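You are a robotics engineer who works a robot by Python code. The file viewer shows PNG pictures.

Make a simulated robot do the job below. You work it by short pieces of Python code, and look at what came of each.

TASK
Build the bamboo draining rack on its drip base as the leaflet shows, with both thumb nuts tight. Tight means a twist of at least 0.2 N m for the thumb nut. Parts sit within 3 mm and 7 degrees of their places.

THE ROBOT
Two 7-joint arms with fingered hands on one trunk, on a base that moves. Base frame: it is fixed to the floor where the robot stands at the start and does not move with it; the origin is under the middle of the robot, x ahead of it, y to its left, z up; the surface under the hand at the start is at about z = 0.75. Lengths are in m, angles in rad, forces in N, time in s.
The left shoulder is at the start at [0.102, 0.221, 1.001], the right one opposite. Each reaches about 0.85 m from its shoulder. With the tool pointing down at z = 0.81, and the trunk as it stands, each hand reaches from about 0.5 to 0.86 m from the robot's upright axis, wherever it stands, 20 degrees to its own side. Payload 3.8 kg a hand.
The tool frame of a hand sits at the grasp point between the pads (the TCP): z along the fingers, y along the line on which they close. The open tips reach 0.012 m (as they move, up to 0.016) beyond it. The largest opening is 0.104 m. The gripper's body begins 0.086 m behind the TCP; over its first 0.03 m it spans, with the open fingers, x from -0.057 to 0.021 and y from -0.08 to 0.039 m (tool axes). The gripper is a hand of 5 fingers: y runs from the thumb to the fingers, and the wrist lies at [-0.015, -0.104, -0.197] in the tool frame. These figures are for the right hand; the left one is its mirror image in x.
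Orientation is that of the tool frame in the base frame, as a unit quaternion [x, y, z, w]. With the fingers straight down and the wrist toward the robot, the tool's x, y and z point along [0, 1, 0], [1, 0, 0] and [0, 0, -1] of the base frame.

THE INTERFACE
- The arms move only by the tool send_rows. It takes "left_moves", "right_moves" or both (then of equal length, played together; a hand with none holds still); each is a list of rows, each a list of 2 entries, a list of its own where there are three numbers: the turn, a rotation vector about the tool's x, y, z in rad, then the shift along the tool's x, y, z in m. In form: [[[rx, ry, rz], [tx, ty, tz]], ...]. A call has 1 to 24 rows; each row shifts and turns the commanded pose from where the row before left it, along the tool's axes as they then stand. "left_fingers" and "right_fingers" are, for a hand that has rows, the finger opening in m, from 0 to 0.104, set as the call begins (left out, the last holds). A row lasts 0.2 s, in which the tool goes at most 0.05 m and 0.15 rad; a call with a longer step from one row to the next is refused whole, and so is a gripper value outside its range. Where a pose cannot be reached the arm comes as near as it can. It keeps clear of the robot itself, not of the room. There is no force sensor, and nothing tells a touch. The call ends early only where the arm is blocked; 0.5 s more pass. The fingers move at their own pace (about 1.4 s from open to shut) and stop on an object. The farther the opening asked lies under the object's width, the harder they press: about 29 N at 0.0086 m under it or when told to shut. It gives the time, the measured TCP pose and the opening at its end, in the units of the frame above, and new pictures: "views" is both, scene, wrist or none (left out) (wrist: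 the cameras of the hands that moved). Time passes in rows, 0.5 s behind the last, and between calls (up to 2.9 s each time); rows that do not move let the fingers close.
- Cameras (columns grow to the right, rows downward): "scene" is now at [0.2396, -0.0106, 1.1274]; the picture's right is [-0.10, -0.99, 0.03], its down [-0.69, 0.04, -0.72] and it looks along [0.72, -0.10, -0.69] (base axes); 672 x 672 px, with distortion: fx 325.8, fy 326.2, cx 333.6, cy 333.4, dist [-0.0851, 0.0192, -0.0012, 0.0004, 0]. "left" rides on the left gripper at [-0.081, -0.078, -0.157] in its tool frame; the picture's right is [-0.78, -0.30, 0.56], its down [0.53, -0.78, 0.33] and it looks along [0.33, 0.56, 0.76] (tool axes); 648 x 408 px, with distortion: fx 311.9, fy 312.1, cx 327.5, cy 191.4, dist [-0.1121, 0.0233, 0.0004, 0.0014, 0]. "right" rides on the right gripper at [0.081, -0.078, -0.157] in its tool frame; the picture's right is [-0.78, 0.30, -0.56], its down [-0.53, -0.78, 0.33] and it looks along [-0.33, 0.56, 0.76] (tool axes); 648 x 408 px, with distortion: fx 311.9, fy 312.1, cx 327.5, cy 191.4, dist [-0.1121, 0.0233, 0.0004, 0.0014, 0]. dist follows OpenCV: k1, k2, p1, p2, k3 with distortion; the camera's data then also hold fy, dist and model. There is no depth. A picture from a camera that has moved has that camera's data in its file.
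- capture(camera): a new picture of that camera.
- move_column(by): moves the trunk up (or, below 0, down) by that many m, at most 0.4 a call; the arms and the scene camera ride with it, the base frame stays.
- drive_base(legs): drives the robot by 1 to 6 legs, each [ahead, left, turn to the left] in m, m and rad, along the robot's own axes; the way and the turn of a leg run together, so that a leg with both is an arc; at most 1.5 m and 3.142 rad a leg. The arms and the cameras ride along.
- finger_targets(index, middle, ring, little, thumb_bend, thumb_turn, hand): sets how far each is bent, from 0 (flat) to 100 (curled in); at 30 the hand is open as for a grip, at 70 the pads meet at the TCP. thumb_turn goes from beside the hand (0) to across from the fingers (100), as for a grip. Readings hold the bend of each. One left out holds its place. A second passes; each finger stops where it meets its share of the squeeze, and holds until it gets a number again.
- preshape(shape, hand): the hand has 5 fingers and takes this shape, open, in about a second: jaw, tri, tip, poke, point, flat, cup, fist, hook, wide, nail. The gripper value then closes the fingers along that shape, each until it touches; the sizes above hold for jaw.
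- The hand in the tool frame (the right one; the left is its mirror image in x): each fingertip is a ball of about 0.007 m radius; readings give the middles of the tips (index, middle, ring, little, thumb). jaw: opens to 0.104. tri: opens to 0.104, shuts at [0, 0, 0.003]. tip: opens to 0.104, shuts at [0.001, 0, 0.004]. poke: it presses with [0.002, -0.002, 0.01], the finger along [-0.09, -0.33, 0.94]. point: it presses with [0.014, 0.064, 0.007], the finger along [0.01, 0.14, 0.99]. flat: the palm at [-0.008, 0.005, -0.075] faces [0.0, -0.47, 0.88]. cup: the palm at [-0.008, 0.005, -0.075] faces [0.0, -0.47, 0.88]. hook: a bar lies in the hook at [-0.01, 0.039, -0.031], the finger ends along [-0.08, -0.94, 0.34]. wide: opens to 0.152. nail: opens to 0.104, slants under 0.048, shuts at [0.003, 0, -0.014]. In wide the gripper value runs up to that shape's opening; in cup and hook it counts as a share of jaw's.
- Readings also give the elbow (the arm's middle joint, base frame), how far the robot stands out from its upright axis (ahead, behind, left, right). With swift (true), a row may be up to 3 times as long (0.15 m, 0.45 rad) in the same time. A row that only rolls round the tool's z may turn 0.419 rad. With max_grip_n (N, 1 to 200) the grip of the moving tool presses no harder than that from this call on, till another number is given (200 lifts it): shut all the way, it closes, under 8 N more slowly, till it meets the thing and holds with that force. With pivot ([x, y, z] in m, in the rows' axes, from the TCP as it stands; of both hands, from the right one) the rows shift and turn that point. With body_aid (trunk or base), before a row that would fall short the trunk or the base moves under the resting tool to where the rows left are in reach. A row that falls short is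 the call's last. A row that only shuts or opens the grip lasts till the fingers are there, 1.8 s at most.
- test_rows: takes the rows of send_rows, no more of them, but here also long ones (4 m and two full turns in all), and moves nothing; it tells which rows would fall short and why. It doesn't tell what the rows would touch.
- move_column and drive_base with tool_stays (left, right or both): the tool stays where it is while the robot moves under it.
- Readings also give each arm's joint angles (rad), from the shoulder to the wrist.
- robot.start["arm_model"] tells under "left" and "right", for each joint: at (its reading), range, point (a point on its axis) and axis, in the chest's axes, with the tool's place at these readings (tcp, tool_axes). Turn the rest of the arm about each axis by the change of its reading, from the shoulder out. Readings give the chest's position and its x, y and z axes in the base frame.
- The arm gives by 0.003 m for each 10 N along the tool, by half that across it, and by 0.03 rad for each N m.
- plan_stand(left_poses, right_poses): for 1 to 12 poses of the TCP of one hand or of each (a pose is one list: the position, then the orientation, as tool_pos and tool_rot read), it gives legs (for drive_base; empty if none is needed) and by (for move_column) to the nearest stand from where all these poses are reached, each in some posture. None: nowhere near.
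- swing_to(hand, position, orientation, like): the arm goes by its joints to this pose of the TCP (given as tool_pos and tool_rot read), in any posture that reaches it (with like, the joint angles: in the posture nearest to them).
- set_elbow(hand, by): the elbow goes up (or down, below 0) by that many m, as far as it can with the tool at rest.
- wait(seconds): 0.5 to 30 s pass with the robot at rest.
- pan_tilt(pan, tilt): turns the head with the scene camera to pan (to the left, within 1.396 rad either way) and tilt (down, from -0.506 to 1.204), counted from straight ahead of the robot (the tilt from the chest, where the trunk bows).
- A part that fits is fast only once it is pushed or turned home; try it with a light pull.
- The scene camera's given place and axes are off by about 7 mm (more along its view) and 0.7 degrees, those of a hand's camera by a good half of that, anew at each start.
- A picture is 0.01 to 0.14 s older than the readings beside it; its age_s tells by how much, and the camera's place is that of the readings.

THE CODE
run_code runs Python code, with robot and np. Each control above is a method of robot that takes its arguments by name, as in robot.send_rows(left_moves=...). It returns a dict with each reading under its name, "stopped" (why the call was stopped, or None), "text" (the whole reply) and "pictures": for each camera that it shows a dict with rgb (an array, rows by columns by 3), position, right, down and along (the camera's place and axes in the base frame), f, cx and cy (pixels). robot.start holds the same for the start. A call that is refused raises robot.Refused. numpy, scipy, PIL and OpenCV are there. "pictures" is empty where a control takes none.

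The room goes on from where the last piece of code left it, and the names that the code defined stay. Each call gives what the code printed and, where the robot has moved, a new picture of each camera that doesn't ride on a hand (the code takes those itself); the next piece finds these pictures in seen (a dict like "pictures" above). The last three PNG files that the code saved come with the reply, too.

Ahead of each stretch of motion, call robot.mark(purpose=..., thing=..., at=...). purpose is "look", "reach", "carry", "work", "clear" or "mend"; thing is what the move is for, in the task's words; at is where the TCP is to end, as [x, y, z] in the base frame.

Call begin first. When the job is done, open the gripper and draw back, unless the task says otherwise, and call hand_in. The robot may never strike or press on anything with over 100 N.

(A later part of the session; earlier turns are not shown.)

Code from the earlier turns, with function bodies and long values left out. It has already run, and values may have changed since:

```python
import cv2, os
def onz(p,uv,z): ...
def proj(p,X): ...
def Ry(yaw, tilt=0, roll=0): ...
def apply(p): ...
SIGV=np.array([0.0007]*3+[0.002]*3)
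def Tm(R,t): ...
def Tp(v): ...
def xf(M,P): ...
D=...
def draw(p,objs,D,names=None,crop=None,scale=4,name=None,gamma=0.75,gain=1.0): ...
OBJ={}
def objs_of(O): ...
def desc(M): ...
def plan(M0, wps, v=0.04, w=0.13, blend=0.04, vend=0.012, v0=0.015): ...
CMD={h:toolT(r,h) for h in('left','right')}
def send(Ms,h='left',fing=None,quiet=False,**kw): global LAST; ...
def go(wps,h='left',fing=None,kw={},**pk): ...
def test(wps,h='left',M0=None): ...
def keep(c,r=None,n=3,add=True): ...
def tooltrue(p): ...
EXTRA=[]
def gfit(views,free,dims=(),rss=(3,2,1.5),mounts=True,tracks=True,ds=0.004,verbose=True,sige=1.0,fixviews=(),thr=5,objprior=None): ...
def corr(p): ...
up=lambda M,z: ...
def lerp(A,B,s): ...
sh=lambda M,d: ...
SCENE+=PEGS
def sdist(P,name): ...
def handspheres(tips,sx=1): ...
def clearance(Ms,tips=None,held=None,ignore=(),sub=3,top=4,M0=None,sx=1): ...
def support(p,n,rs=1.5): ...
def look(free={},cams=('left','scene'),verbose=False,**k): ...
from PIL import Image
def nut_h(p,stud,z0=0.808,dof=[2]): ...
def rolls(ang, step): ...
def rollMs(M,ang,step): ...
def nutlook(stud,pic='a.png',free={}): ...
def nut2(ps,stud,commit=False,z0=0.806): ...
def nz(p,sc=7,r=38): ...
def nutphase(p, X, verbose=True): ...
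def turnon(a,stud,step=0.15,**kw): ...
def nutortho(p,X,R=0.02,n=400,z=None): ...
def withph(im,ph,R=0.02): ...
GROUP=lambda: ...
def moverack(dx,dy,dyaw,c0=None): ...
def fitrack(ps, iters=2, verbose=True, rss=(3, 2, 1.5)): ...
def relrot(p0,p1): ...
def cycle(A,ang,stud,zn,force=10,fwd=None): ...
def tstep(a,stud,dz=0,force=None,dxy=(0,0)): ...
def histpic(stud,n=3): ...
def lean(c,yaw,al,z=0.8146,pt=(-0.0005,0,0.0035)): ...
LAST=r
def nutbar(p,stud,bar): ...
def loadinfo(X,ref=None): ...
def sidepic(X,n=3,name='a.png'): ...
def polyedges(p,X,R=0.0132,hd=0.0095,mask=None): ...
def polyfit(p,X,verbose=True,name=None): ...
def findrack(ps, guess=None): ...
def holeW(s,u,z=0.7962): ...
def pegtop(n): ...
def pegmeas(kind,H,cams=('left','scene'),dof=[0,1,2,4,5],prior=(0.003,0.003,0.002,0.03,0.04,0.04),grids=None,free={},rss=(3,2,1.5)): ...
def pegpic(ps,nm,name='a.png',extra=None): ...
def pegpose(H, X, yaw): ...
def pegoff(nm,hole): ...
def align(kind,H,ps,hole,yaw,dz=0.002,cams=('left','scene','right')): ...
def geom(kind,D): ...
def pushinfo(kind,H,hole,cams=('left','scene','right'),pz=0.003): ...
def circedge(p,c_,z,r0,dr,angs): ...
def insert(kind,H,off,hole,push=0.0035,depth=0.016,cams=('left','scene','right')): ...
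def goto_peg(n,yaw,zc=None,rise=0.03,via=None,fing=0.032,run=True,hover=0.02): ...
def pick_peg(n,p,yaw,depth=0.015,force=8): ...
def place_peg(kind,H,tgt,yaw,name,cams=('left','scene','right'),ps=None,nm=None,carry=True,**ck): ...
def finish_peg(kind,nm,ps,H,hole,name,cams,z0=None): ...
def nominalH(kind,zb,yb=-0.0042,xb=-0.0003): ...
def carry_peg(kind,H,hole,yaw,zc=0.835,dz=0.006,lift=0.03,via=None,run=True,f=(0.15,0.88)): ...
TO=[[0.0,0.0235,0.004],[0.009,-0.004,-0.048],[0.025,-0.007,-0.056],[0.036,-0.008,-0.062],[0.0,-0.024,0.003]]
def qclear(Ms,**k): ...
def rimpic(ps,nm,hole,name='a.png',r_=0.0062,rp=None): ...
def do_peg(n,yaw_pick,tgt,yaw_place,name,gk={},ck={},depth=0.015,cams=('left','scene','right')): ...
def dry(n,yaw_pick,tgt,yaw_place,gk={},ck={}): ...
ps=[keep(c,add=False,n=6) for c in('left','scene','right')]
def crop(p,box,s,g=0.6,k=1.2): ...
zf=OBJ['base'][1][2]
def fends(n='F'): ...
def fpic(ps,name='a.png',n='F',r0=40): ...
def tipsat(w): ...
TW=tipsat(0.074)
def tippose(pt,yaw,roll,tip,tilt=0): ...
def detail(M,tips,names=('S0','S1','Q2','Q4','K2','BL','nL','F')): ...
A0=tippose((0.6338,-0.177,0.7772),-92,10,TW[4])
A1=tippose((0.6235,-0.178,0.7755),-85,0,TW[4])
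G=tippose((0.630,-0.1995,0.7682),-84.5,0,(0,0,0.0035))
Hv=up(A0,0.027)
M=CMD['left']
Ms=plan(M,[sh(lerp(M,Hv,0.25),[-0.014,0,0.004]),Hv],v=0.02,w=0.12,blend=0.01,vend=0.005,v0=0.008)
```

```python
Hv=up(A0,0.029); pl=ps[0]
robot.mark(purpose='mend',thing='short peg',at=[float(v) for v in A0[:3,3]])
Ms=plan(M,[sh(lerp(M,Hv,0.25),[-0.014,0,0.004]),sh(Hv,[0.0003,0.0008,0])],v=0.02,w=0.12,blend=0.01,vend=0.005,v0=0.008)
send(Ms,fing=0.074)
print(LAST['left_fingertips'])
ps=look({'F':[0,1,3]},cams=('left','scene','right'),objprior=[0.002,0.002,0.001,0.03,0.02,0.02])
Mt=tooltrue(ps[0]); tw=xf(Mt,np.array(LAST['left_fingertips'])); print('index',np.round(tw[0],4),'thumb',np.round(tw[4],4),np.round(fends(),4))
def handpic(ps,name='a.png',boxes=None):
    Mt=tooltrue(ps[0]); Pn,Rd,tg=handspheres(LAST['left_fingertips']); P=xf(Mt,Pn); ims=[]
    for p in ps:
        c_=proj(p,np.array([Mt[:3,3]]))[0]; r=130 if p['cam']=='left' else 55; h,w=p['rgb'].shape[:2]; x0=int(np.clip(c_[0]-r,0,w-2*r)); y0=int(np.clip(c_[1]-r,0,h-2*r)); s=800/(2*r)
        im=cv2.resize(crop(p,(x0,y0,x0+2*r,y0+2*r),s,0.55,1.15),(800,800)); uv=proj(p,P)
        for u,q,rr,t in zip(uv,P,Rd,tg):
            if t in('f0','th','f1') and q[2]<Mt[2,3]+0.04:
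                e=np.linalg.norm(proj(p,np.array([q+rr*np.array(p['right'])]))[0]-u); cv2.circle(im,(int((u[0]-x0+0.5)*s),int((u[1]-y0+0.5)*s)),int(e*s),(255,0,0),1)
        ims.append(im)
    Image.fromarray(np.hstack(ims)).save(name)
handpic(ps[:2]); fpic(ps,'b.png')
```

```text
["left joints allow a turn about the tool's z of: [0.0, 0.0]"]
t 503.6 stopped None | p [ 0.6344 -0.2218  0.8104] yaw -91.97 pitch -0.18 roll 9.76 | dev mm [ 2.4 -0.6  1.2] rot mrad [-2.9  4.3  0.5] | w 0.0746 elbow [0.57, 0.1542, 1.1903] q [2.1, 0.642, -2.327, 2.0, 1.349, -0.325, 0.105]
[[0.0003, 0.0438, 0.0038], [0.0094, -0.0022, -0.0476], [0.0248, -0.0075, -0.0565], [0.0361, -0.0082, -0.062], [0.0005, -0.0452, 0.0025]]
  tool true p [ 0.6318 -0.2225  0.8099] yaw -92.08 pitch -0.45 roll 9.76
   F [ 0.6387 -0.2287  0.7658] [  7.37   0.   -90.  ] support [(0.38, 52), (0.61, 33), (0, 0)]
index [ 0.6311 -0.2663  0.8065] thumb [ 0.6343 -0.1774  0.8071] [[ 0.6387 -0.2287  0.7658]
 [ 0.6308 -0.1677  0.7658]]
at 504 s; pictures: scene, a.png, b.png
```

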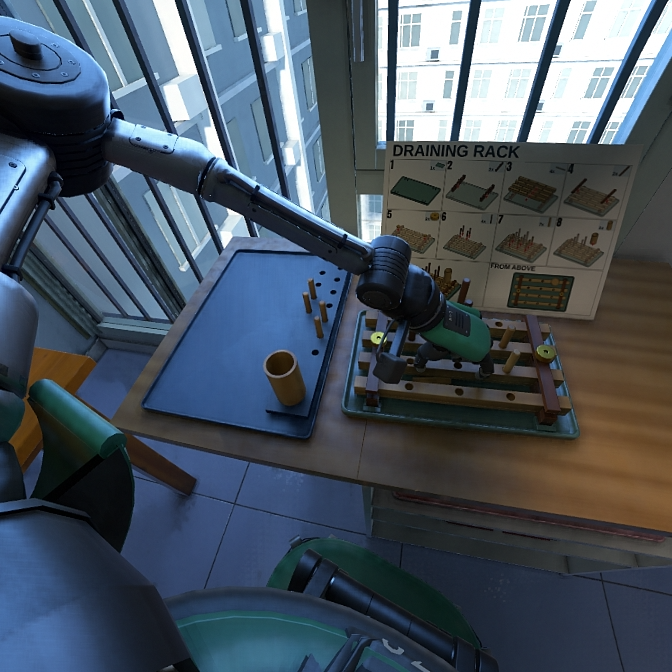

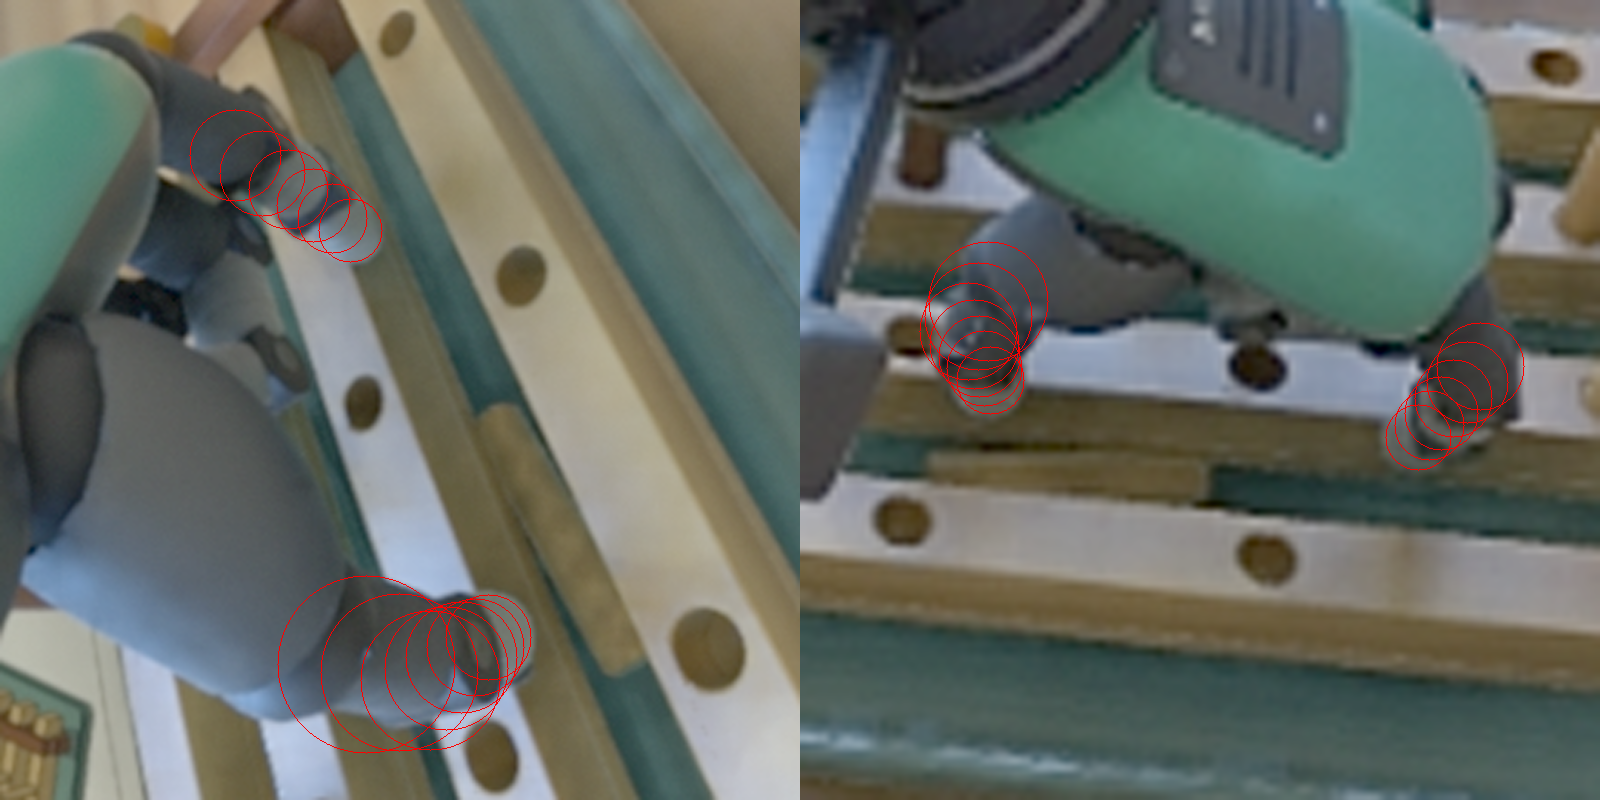

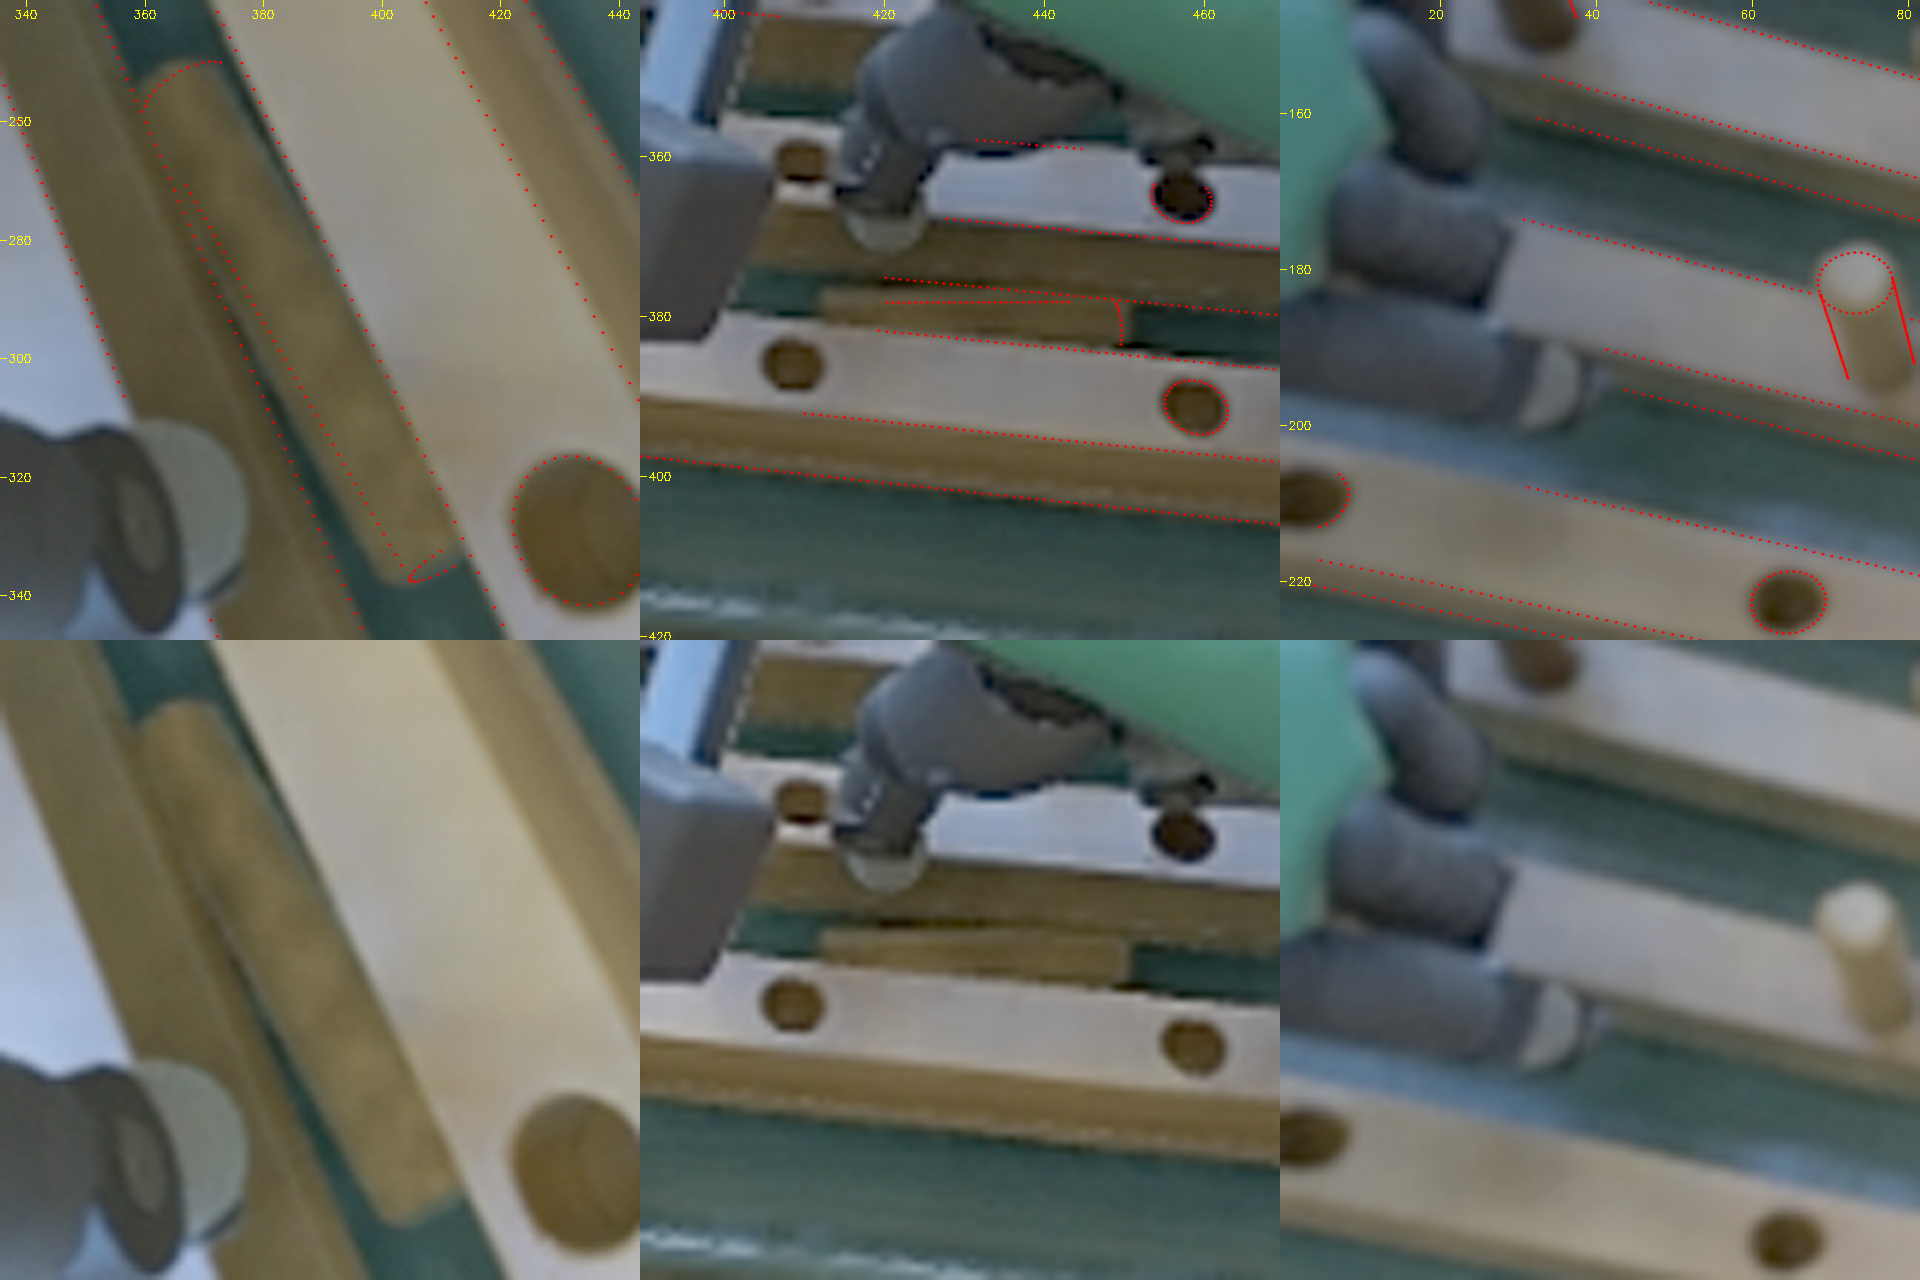

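```python
def ffit(ps,n='F',xs=np.arange(-0.004,0.0041,0.001),yaws=(-2,0,2)):
    v0=OBJ[n][1].copy(); best=None
    for dx in xs:
        for dy in yaws:
            v=v0.copy(); v[0]+=dx+np.radians(dy)*0.03; v[3]+=np.radians(dy); OBJ[n][1]=v; s=[support(p,n) for p in ps]; sc=sum(a*b for a,b in s)/max(sum(b for a,b in s),1)
            if best is None or sc>best[0]: best=(sc,v.copy())
    OBJ[n][1]=best[1]; gfit(ps,{n:[0,1,3]},mounts=False,tracks=False,ds=0.0015,thr=3,verbose=False,rss=(2,1.5,1.5),objprior=[0.002,0.002,0.001,0.03,0.02,0.02])
    print('  peg ends',np.round(fends(n),4).tolist(),'skew %.1f'%np.degrees(OBJ[n][1][3]),[support(p,n) for p in ps])
OBJ['F'][1]=np.array([0.6402,-0.2297,0.7658,np.radians(6.9),0,-np.pi/2])
ffit(ps[:2]); fpic(ps[:2],'b.png')
TW=LAST['left_fingertips']
A0=tippose((0.6338,-0.177,0.7772),-92,10,TW[4]); A1=tippose((0.6235,-0.178,0.7757),-85,0,TW[4])
test([A0,A1,up(A1,0.006),G])
```

```text
peg ends [[0.6407, -0.2304, 0.7658], [0.6342, -0.1692, 0.7658]] skew 6.0 [(0.71, 52), (0.95, 20)]
every row is in reach
left fingertips at the last pose, as now bent (base frame): [[0.635, -0.244, 0.769], [0.639, -0.196, 0.819], [0.655, -0.19, 0.828], [0.666, -0.188, 0.834], [0.626, -0.155, 0.769]]
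at 504 s; pictures: scene, b.png
```

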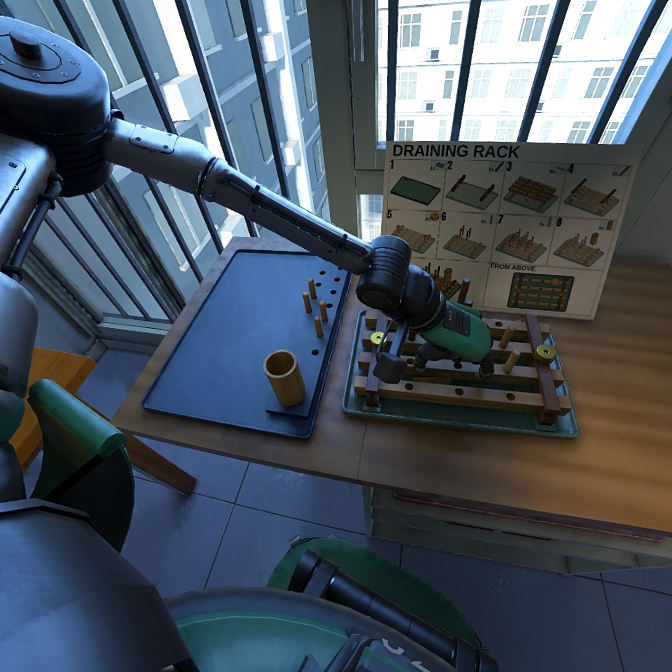

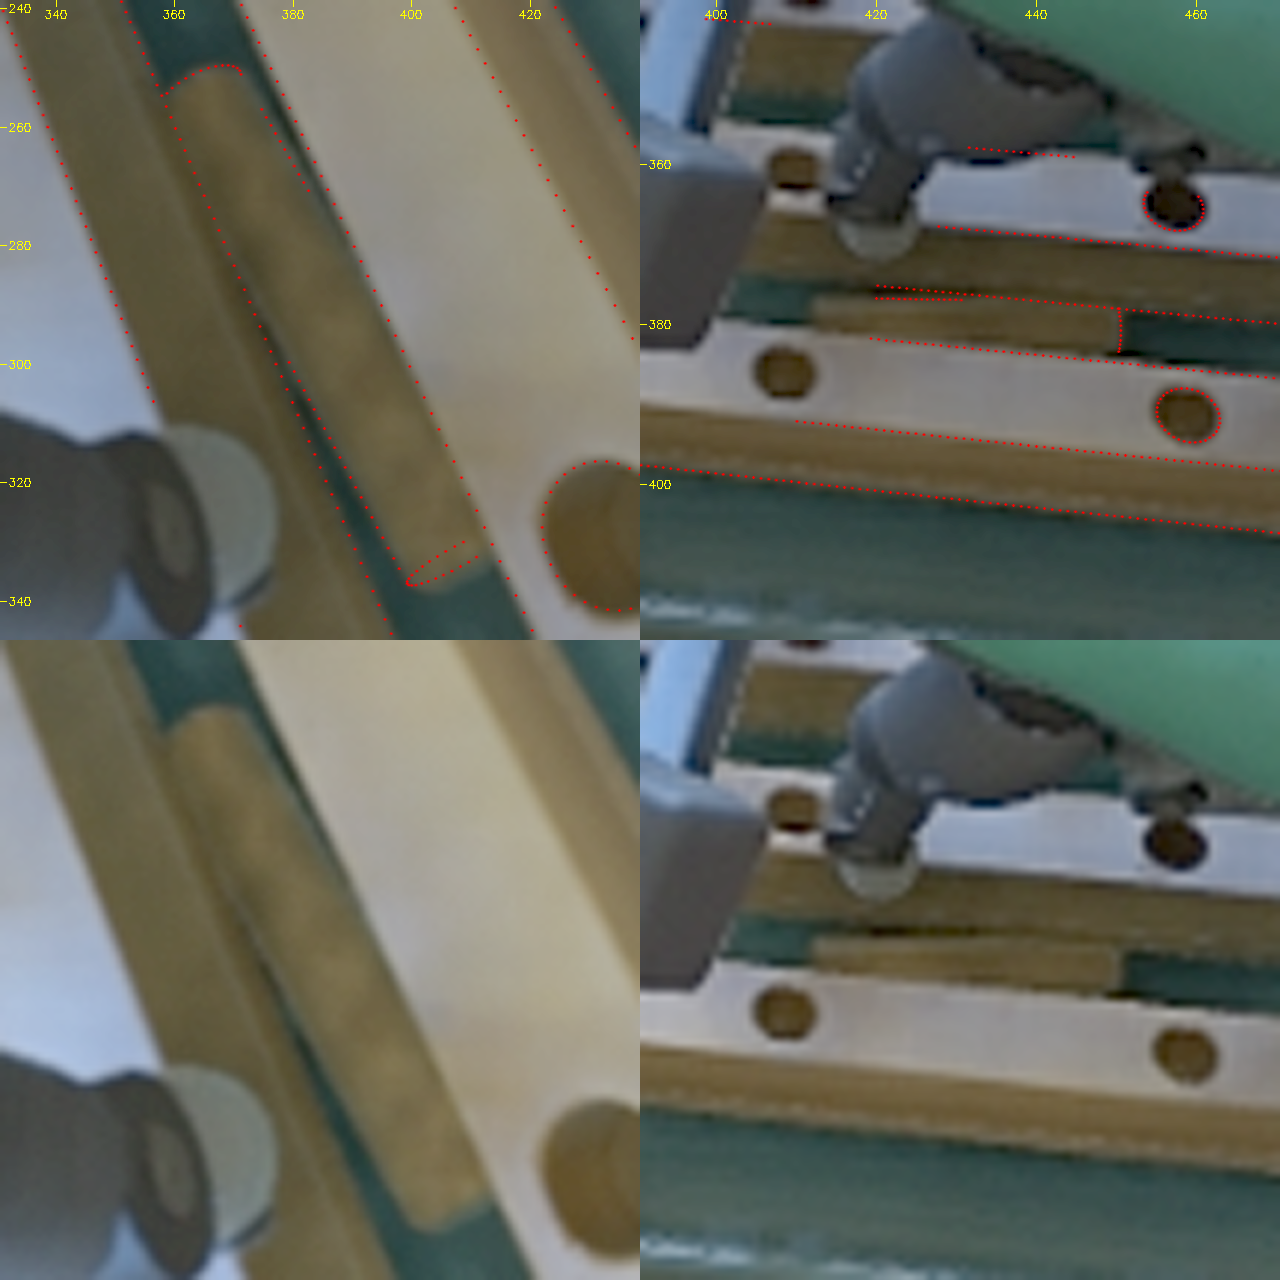

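```python
A0=tippose((0.6338,-0.1755,0.7775),-92,10,TW[4]); C=corr(ps[0])
go([C(sh(up(A0,0.02),[-0.001,0,0])),C(sh(up(A0,0.006),[-0.0005,0,0])),C(A0)],v=0.009,blend=0.004,vend=0.002,v0=0.005)
def where(cams=('left','scene'),fit=True):
    global ps
    ps=look({},cams=cams); Mt=tooltrue(ps[0]); tw=xf(Mt,np.array(LAST['left_fingertips'])); print('  tips',LAST['left_fingertips'][0],LAST['left_fingertips'][4],'world index',np.round(tw[0],4),'thumb',np.round(tw[4],4))
    if fit: ffit(ps)
    fpic(ps,'b.png')
where()
```

```text
["left joints allow a turn about the tool's z of: [0.0, -2.793]"]
t 504.8 stopped None | p [ 0.6304 -0.2199  0.7817] yaw -91.90 pitch 0.63 roll 10.32 | dev mm [-1.1 -0.6  2.5] rot mrad [ 2.4 -1.8 -0.1] | w 0.0751 elbow [0.5814, 0.1615, 1.1481] q [1.941, 0.688, -2.224, 1.974, 1.216, -0.394, 0.119]
  tool true p [ 0.6307 -0.2193  0.7819] yaw -92.04 pitch 0.65 roll 10.19
  tips [0.0003, 0.0438, 0.0038] [0.0001, -0.046, 0.0035] world index [ 0.6301 -0.263   0.7777] thumb [ 0.6331 -0.1733  0.779 ]
  peg ends [[0.6397, -0.2304, 0.7658], [0.635, -0.1691, 0.7658]] skew 4.4 [(0.75, 16), (0.83, 18)]
at 505 s; pictures: scene, b.png
```

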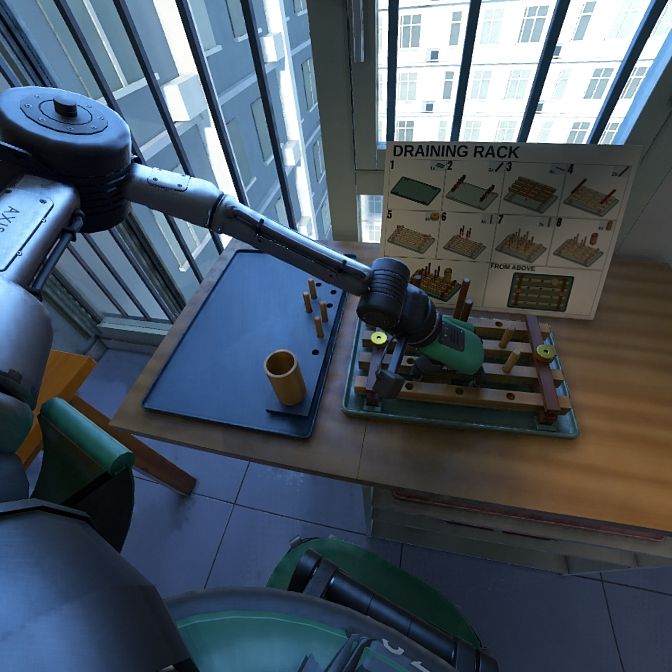

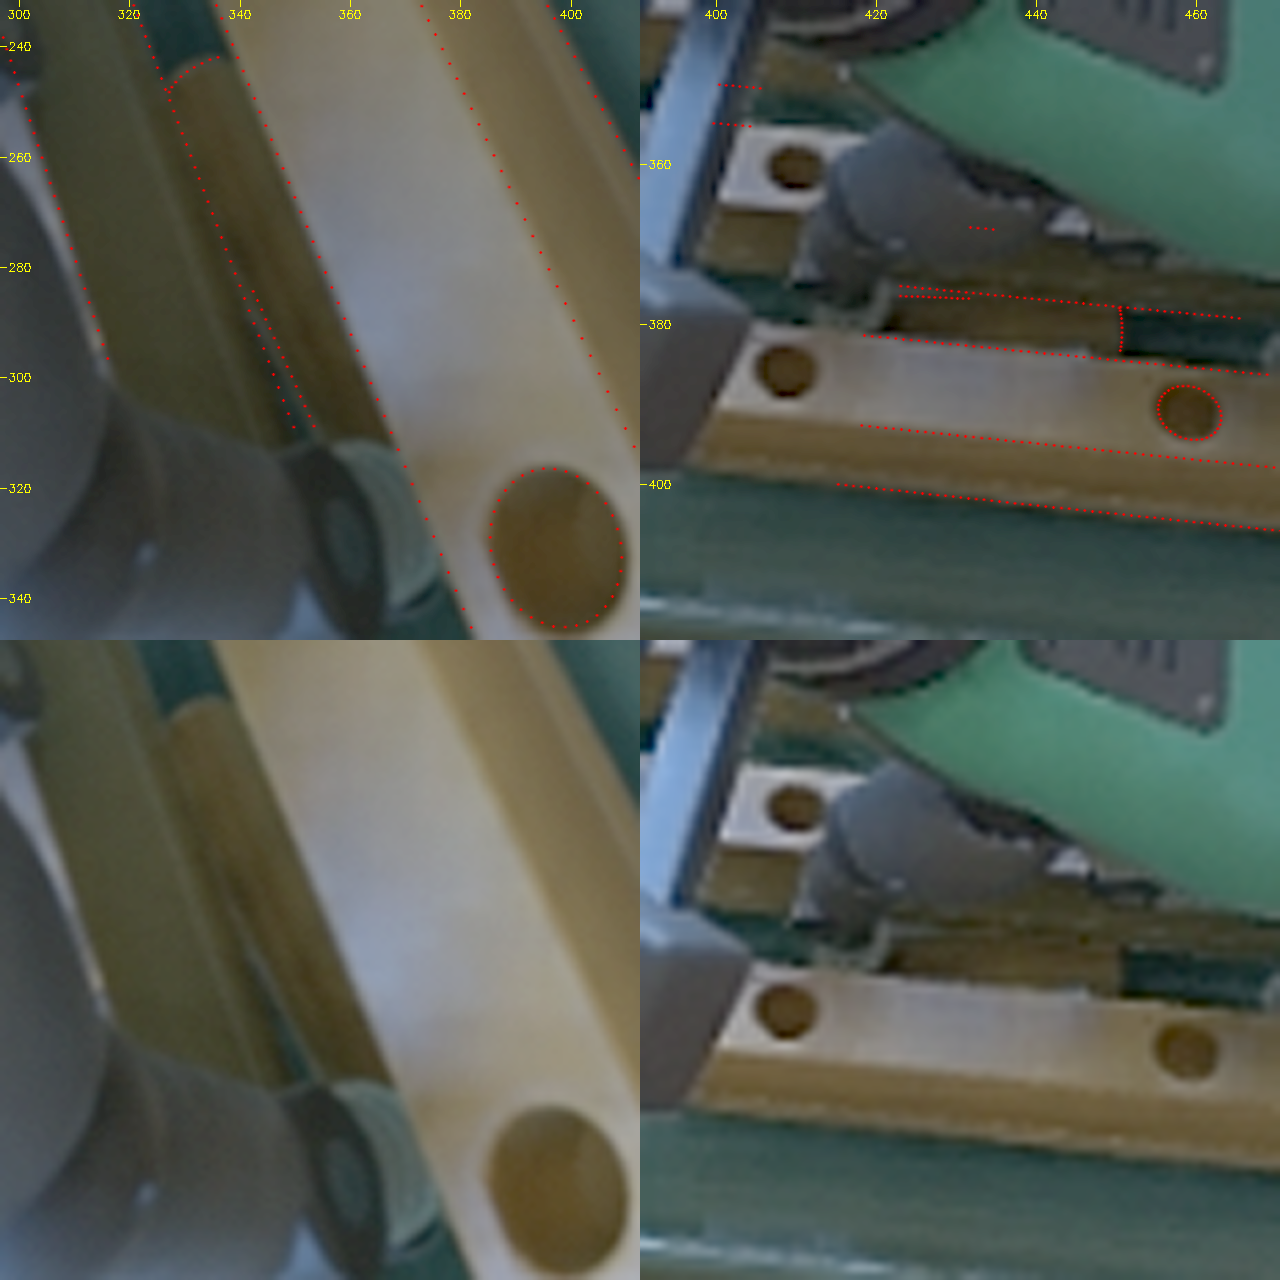

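```python
TW=LAST['left_fingertips']; C=corr(ps[0])
A0b=tippose((0.6331,-0.1738,0.7773),-92,10,TW[4]); Am=tippose((0.6285,-0.175,0.7769),-88.5,5,TW[4]); A1=tippose((0.6236,-0.176,0.7759),-85,0,TW[4])
Ms=[C(A0b),C(A0b)]+plan(C(A0b),[C(Am),C(A1)],v=0.0016,w=0.035,blend=0.0,vend=0.001,v0=0.001); print(len(Ms))
send(Ms); where()
```

```text
9
["left joints allow a turn about the tool's z of: [0.0, 0.0]"]
t 507.8 stopped None | p [ 0.6305 -0.2216  0.7779] yaw -84.84 pitch -0.11 roll -0.01 | dev mm [ 1.4 -0.3  0. ] rot mrad [-4.  -0.4  1.2] | w 0.0739 elbow [0.5803, 0.166, 1.1357] q [1.861, 0.71, -2.138, 1.899, 1.504, -0.431, -0.009]
  tool true p [ 0.6312 -0.2225  0.7796] yaw -84.81 pitch -0.01 roll -0.06
  tips [0.0003, 0.0438, 0.0038] [-0.0014, -0.0425, 0.0034] world index [ 0.6355 -0.2661  0.7758] thumb [ 0.626  -0.1803  0.7762]
  peg ends [[0.645, -0.2313, 0.7658], [0.6384, -0.1701, 0.7658]] skew 6.2 [(0.86, 28), (0.26, 27)]
at 508 s; pictures: scene, b.png
```

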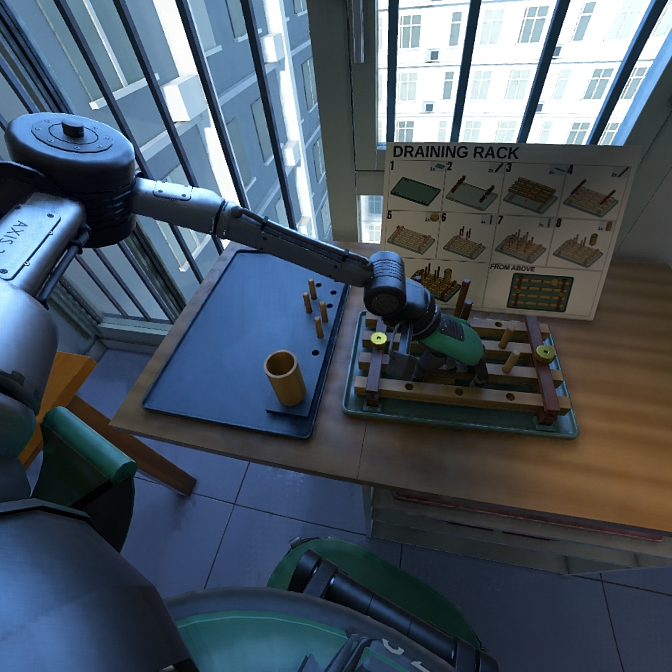

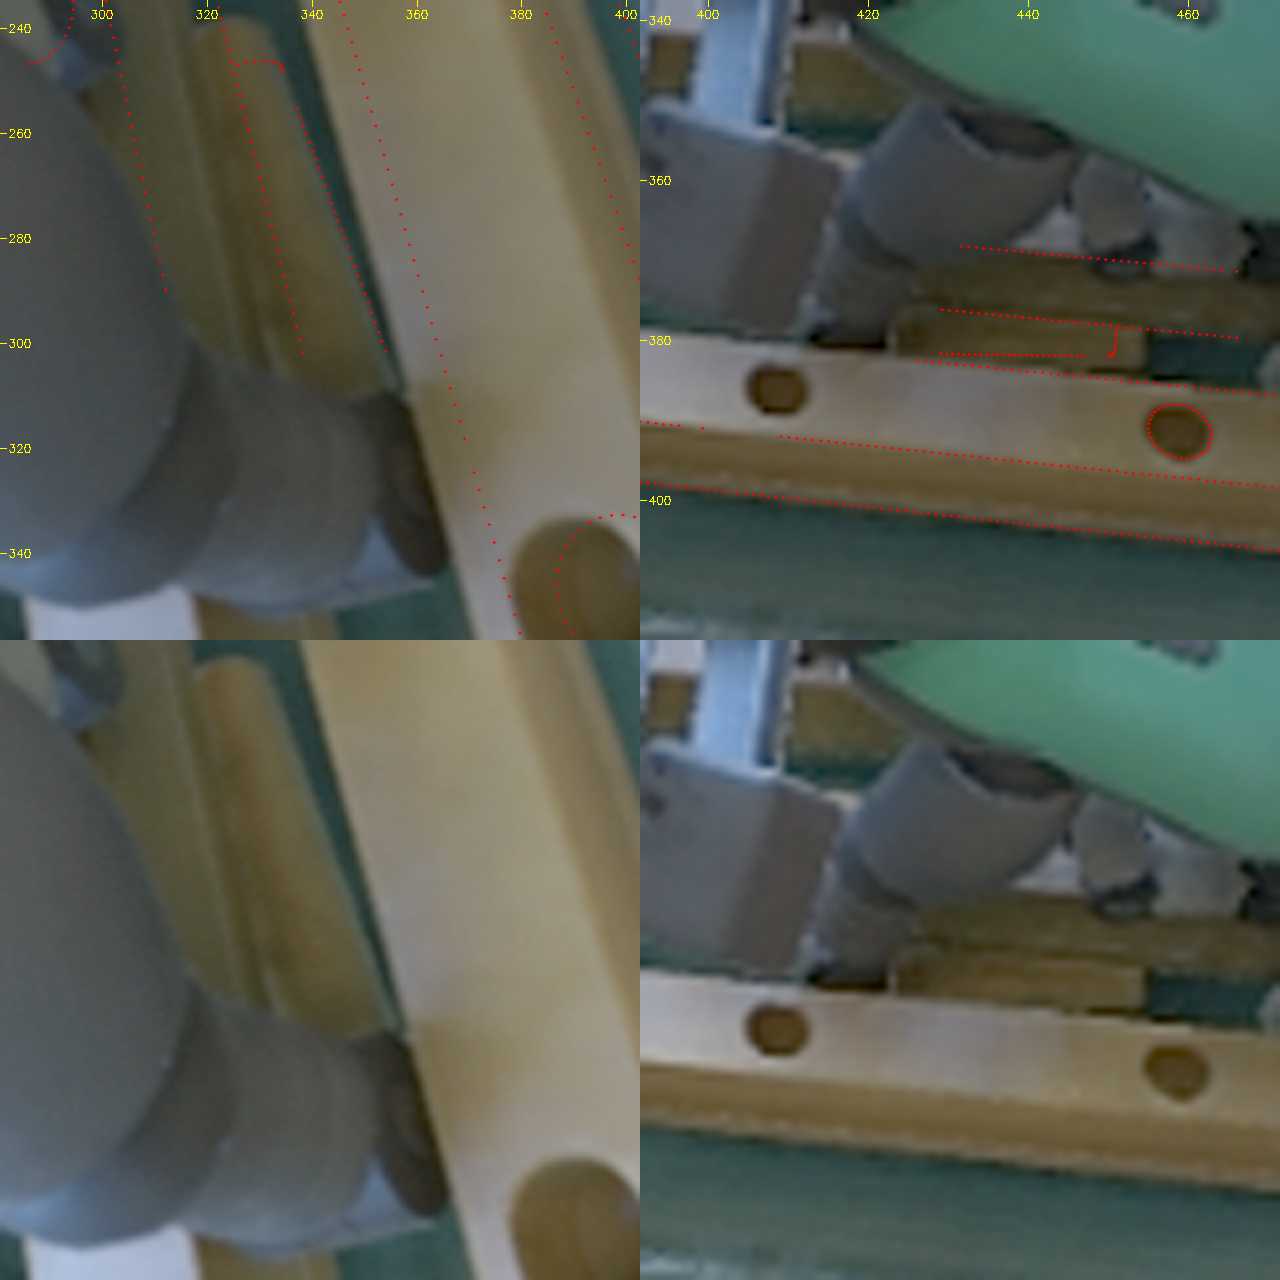

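```python
print(SIGV)
def camscore(p,names=('S0','S1','S2','S3','BL','BR')):
    s=[support(p,n) for n in names]; return sum(a*b for a,b in s)/max(sum(b for a,b in s),1)
def camfix(p,step=0.003):
    best=(camscore(p),p['d'].copy()); d0=p['d'].copy(); print('  score',round(best[0],2),np.round(d0*1000,1))
    if best[0]>0.8: return
    for k in range(3):
        for s in(-1,1):
            p['d']=np.zeros(6); p['d'][k]=s*step; apply(p); gfit([p],{},mounts=False,tracks=False,ds=0.003,thr=3,verbose=False,rss=(4,3,2,1.5)); sc=camscore(p)
            if sc>best[0]: best=(sc,p['d'].copy())
    p['d']=best[1]; apply(p); print('  ->',round(best[0],2),np.round(p['d']*1000,1))
for p in ps: p['skip']=('F',)
camfix(ps[0]); print(camscore(ps[1]))
for p in ps: p['skip']=()
Mt=tooltrue(ps[0]); print(desc(Mt),np.round(xf(Mt,np.array(LAST['left_fingertips']))[[0,4]],4))
OBJ['F'][1]=np.array([0.639,-0.236,0.7658,np.radians(6.9),0,-np.pi/2]); ffit(ps); fpic(ps,'b.png')
```

```text
[0.0007 0.0007 0.0007 0.002  0.002  0.002 ]
  score 0.26 [-0.3 -0.6 -0.2  0.1  1.   0.8]
  -> 0.78 [ 2.9 -2.2 -0.6  3.  -0.5  1.8]
0.9401095890410959
p [ 0.6278 -0.2231  0.7786] yaw -84.91 pitch -0.14 roll 0.00 [[ 0.632  -0.2667  0.7749]
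 [ 0.6227 -0.1809  0.7751]]
  peg ends [[0.6417, -0.2365, 0.7658], [0.6347, -0.1754, 0.7658]] skew 6.5 [(0.85, 27), (0.75, 12)]
at 508 s; pictures: b.png
```

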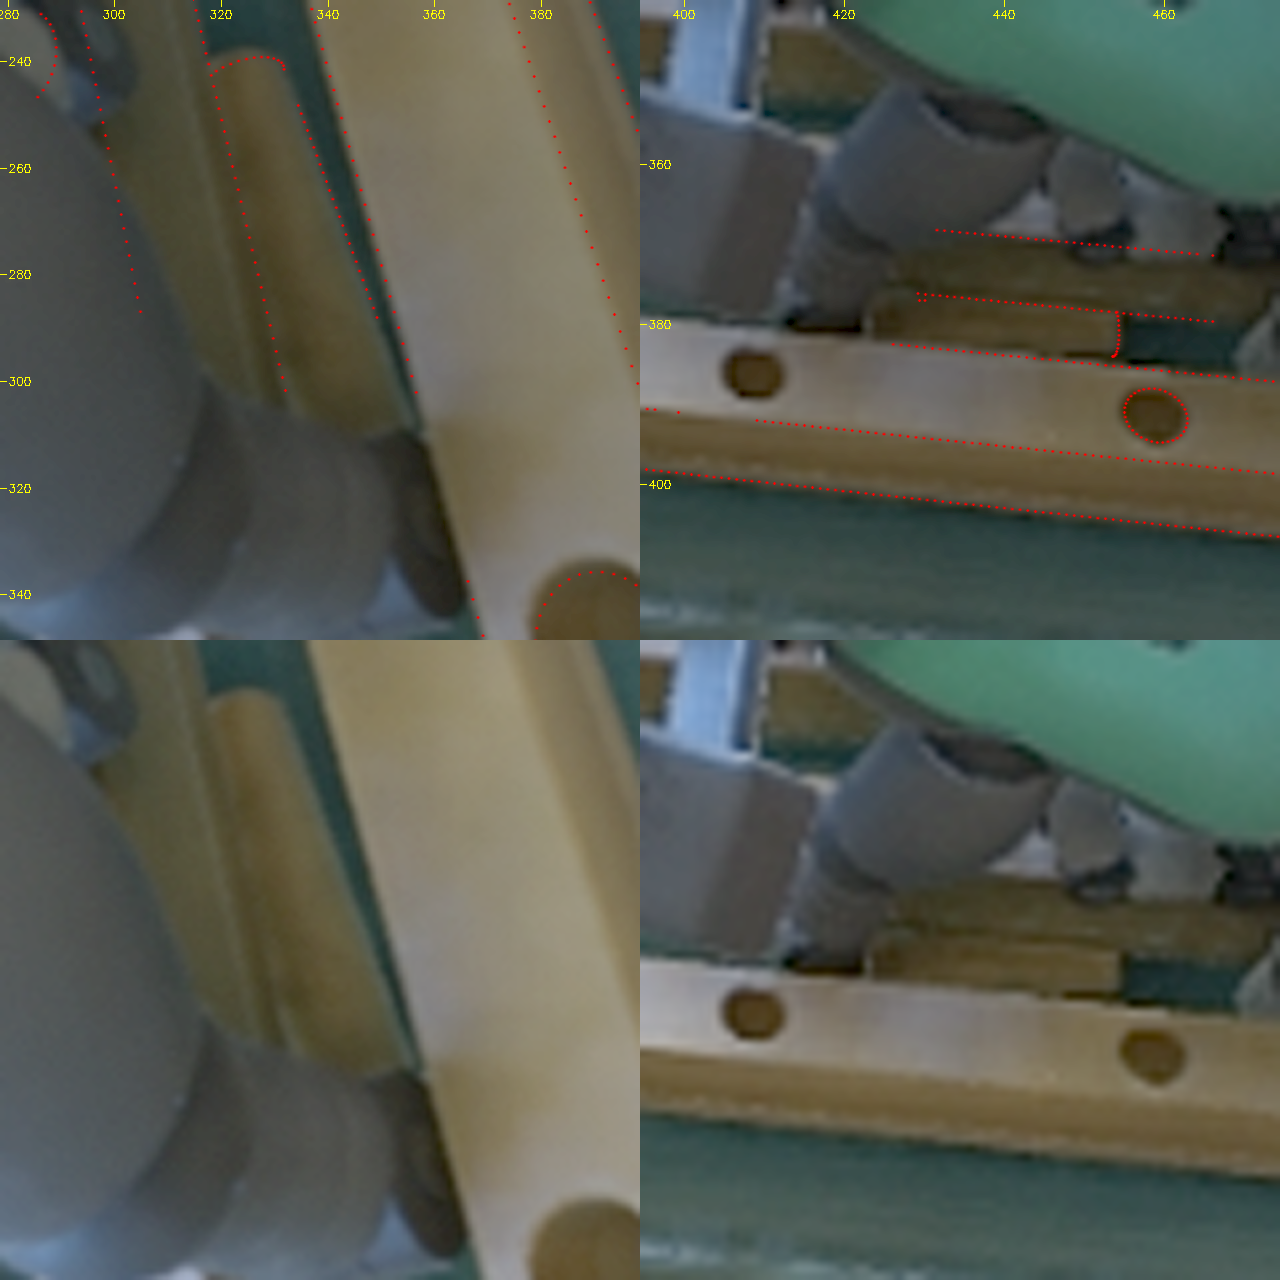

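```python
def where(cams=('left','scene'),fit=True,xs=np.arange(-0.005,0.0031,0.001),ys=(0,)):
    global ps
    ps=[keep(c,add=False) for c in cams]; EXTRA.extend(ps)
    for p in ps: p['objs']=list(SCENE); p['skip']=('F',)
    gfit(ps,{},mounts=False,tracks=False,ds=0.002,thr=3,verbose=False,rss=(4,3,2,1.5))
    for p in ps:
        if p['cam']=='left': camfix(p)
        p['skip']=()
    Mt=tooltrue(ps[0]); tw=xf(Mt,np.array(LAST['left_fingertips'])); print('  tool',desc(Mt),'tips',LAST['left_fingertips'][0],LAST['left_fingertips'][4],'world index',np.round(tw[0],4),'thumb',np.round(tw[4],4))
    if fit:
        v0=OBJ['F'][1].copy(); best=None; z=Tp(v0)[:3,2]
        for dy in ys:
            for dx in xs:
                v=v0.copy(); v[:3]+=z*dy; v[0]+=dx; OBJ['F'][1]=v; s=[support(p,'F') for p in ps]; sc=sum(a*b for a,b in s)/max(sum(b for a,b in s),1)
                if best is None or sc>best[0]: best=(sc,v.copy())
        OBJ['F'][1]=best[1]; ffit(ps,xs=(-0.001,0,0.001))
    fpic(ps,'b.png')
C=corr(ps[0]); TW=LAST['left_fingertips']
B0=tippose((0.6340,-0.1805,0.7775),-91,17,TW[4]); detail(B0,TW); detail(up(B0,0.006),TW)
M=CMD['left']
Ms=plan(M,[up(M,0.007),C(up(B0,0.006)),C(up(B0,0.002))],v=0.005,w=0.1,blend=0.002,vend=0.002,v0=0.004); print(len(Ms))
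send(Ms); where()
```

```text
p [ 0.6336 -0.223   0.7812] yaw -91.00 pitch 0.00 roll 17.00 | S0/f0 5.4, S0/th 3.7, S1/f0 0.8, S1/th 0.1, F/th -1.4
    p [ 0.6336 -0.223   0.7872] yaw -91.00 pitch 0.00 roll 17.00 | S0/f0 7.3, S0/th 6.1, S1/f0 0.8, S1/th 0.1, F/th 4.6
6
["left joints allow a turn about the tool's z of: [0.175, -1.92]"]
t 509.7 stopped None | p [ 0.635  -0.2223  0.783 ] yaw -91.05 pitch -0.08 roll 16.91 | dev mm [ 0.1 -1.1  0.5] rot mrad [-6.5  1.3 -1.4] | w 0.0733 elbow [0.5762, 0.1772, 1.1237] q [1.826, 0.744, -2.107, 2.035, 0.876, -0.513, 0.307]
  score 0.72 [ 1.2 -1.7 -1.   4.8 -0.7 -0. ]
  -> 0.73 [ 1.1 -1.9 -0.3  3.1 -0.5  0.5]
  tool p [ 0.6338 -0.2238  0.7827] yaw -91.00 pitch -0.27 roll 16.86 tips [0.0003, 0.0438, 0.0038] [-0.002, -0.0462, 0.0021] world index [ 0.6344 -0.2676  0.7794] thumb [ 0.6333 -0.1776  0.7799]
  peg ends [[0.6407, -0.2371, 0.7658], [0.636, -0.1758, 0.7658]] skew 4.3 [(1.0, 13), (0.89, 9)]
at 510 s; pictures: scene, b.png
```

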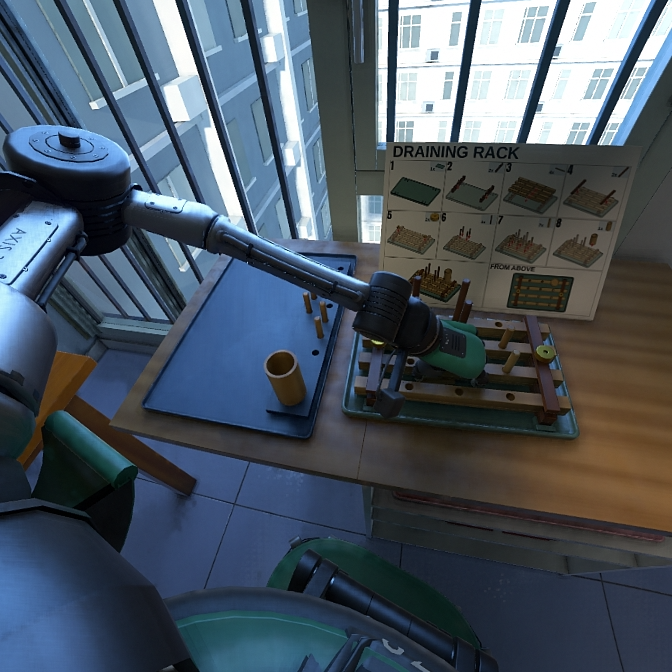

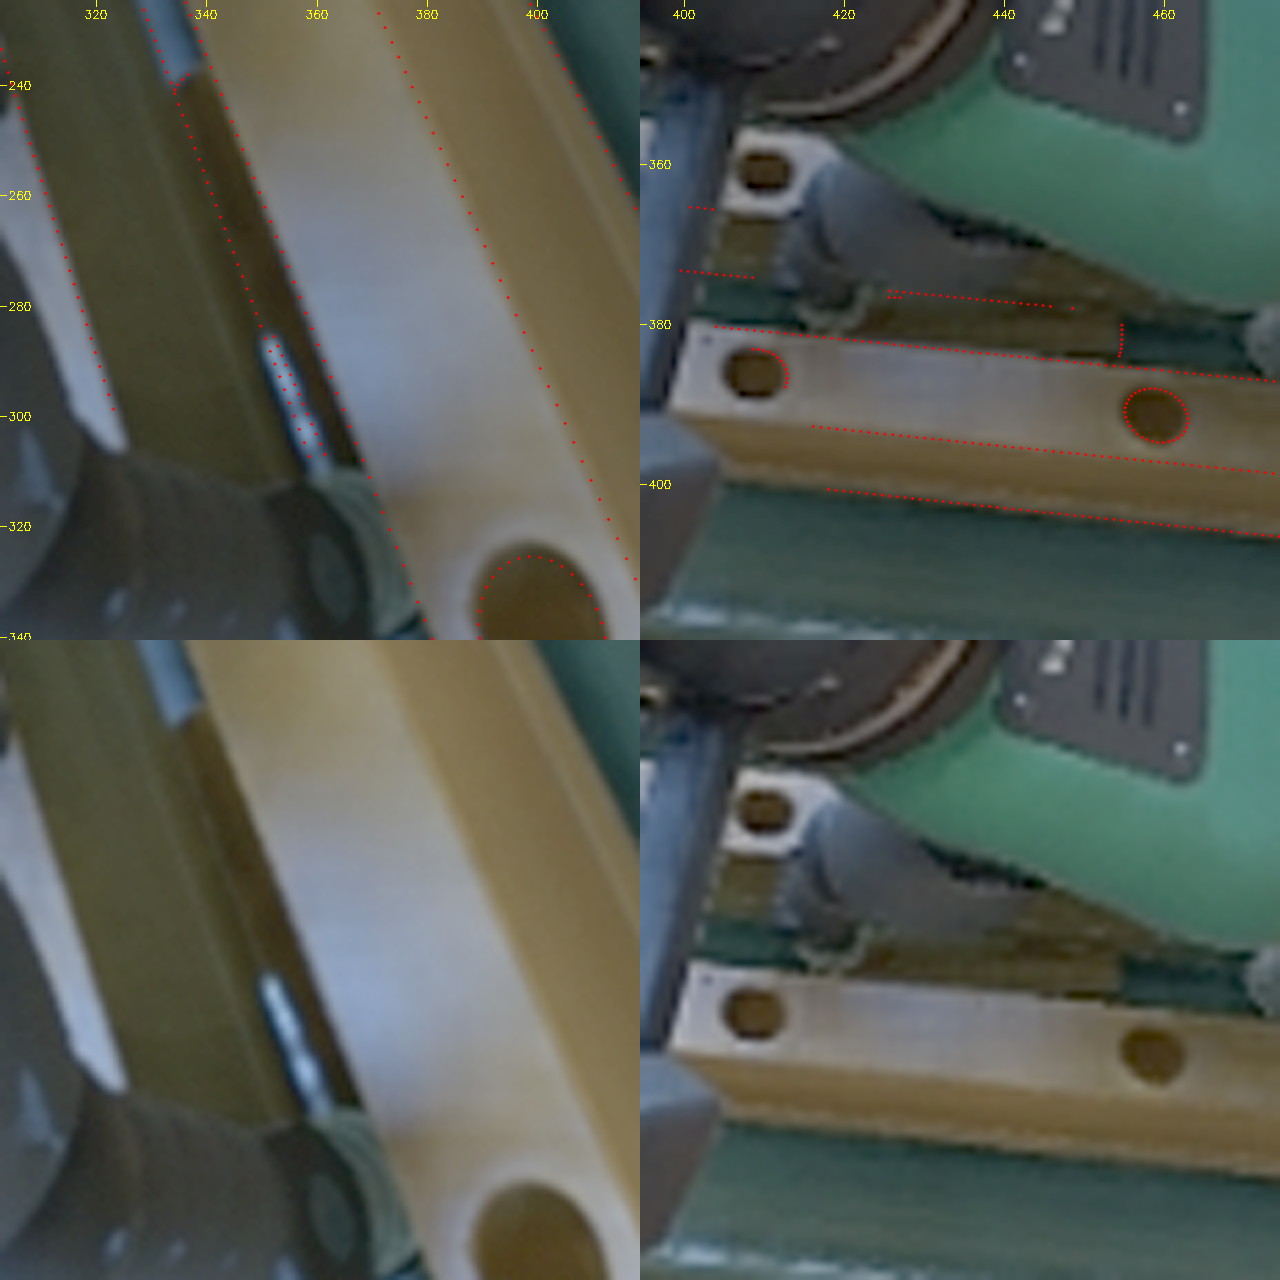

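```python
print(onz(ps[1],(418.5,376.0),0.780), proj(ps[1],np.array([[0.6333,-0.1776,0.7799]])), proj(ps[1],np.array(fends())))
S_=[p for p in EXTRA if p['cam']=='scene'][-4:]; L_=[p for p in EXTRA if p['cam']=='left'][-4:]
ims=[]
for p,l in zip(S_,L_):
    x0,y0,w=400,355,64; s=12; im=crop(p,(x0,y0,x0+w,y0+40),s,0.5,1.3)
    t=xf(tooltrue(l),np.array([[0.0,-0.045,0.003]])); u=proj(p,t)[0]; cv2.circle(im,(int((u[0]-x0+0.5)*s),int((u[1]-y0+0.5)*s)),int(0.0073*326/0.49*s),(255,0,0),1); ims.append(im)
Image.fromarray(np.vstack([np.hstack(ims[:2]),np.hstack(ims[2:])])).save('a.png')
```

```text
[ 0.6345 -0.1769  0.78  ] [[418.9042 376.7146]] [[454.5439 381.2355]
 [416.92   379.7017]]
at 510 s; pictures: a.png
```

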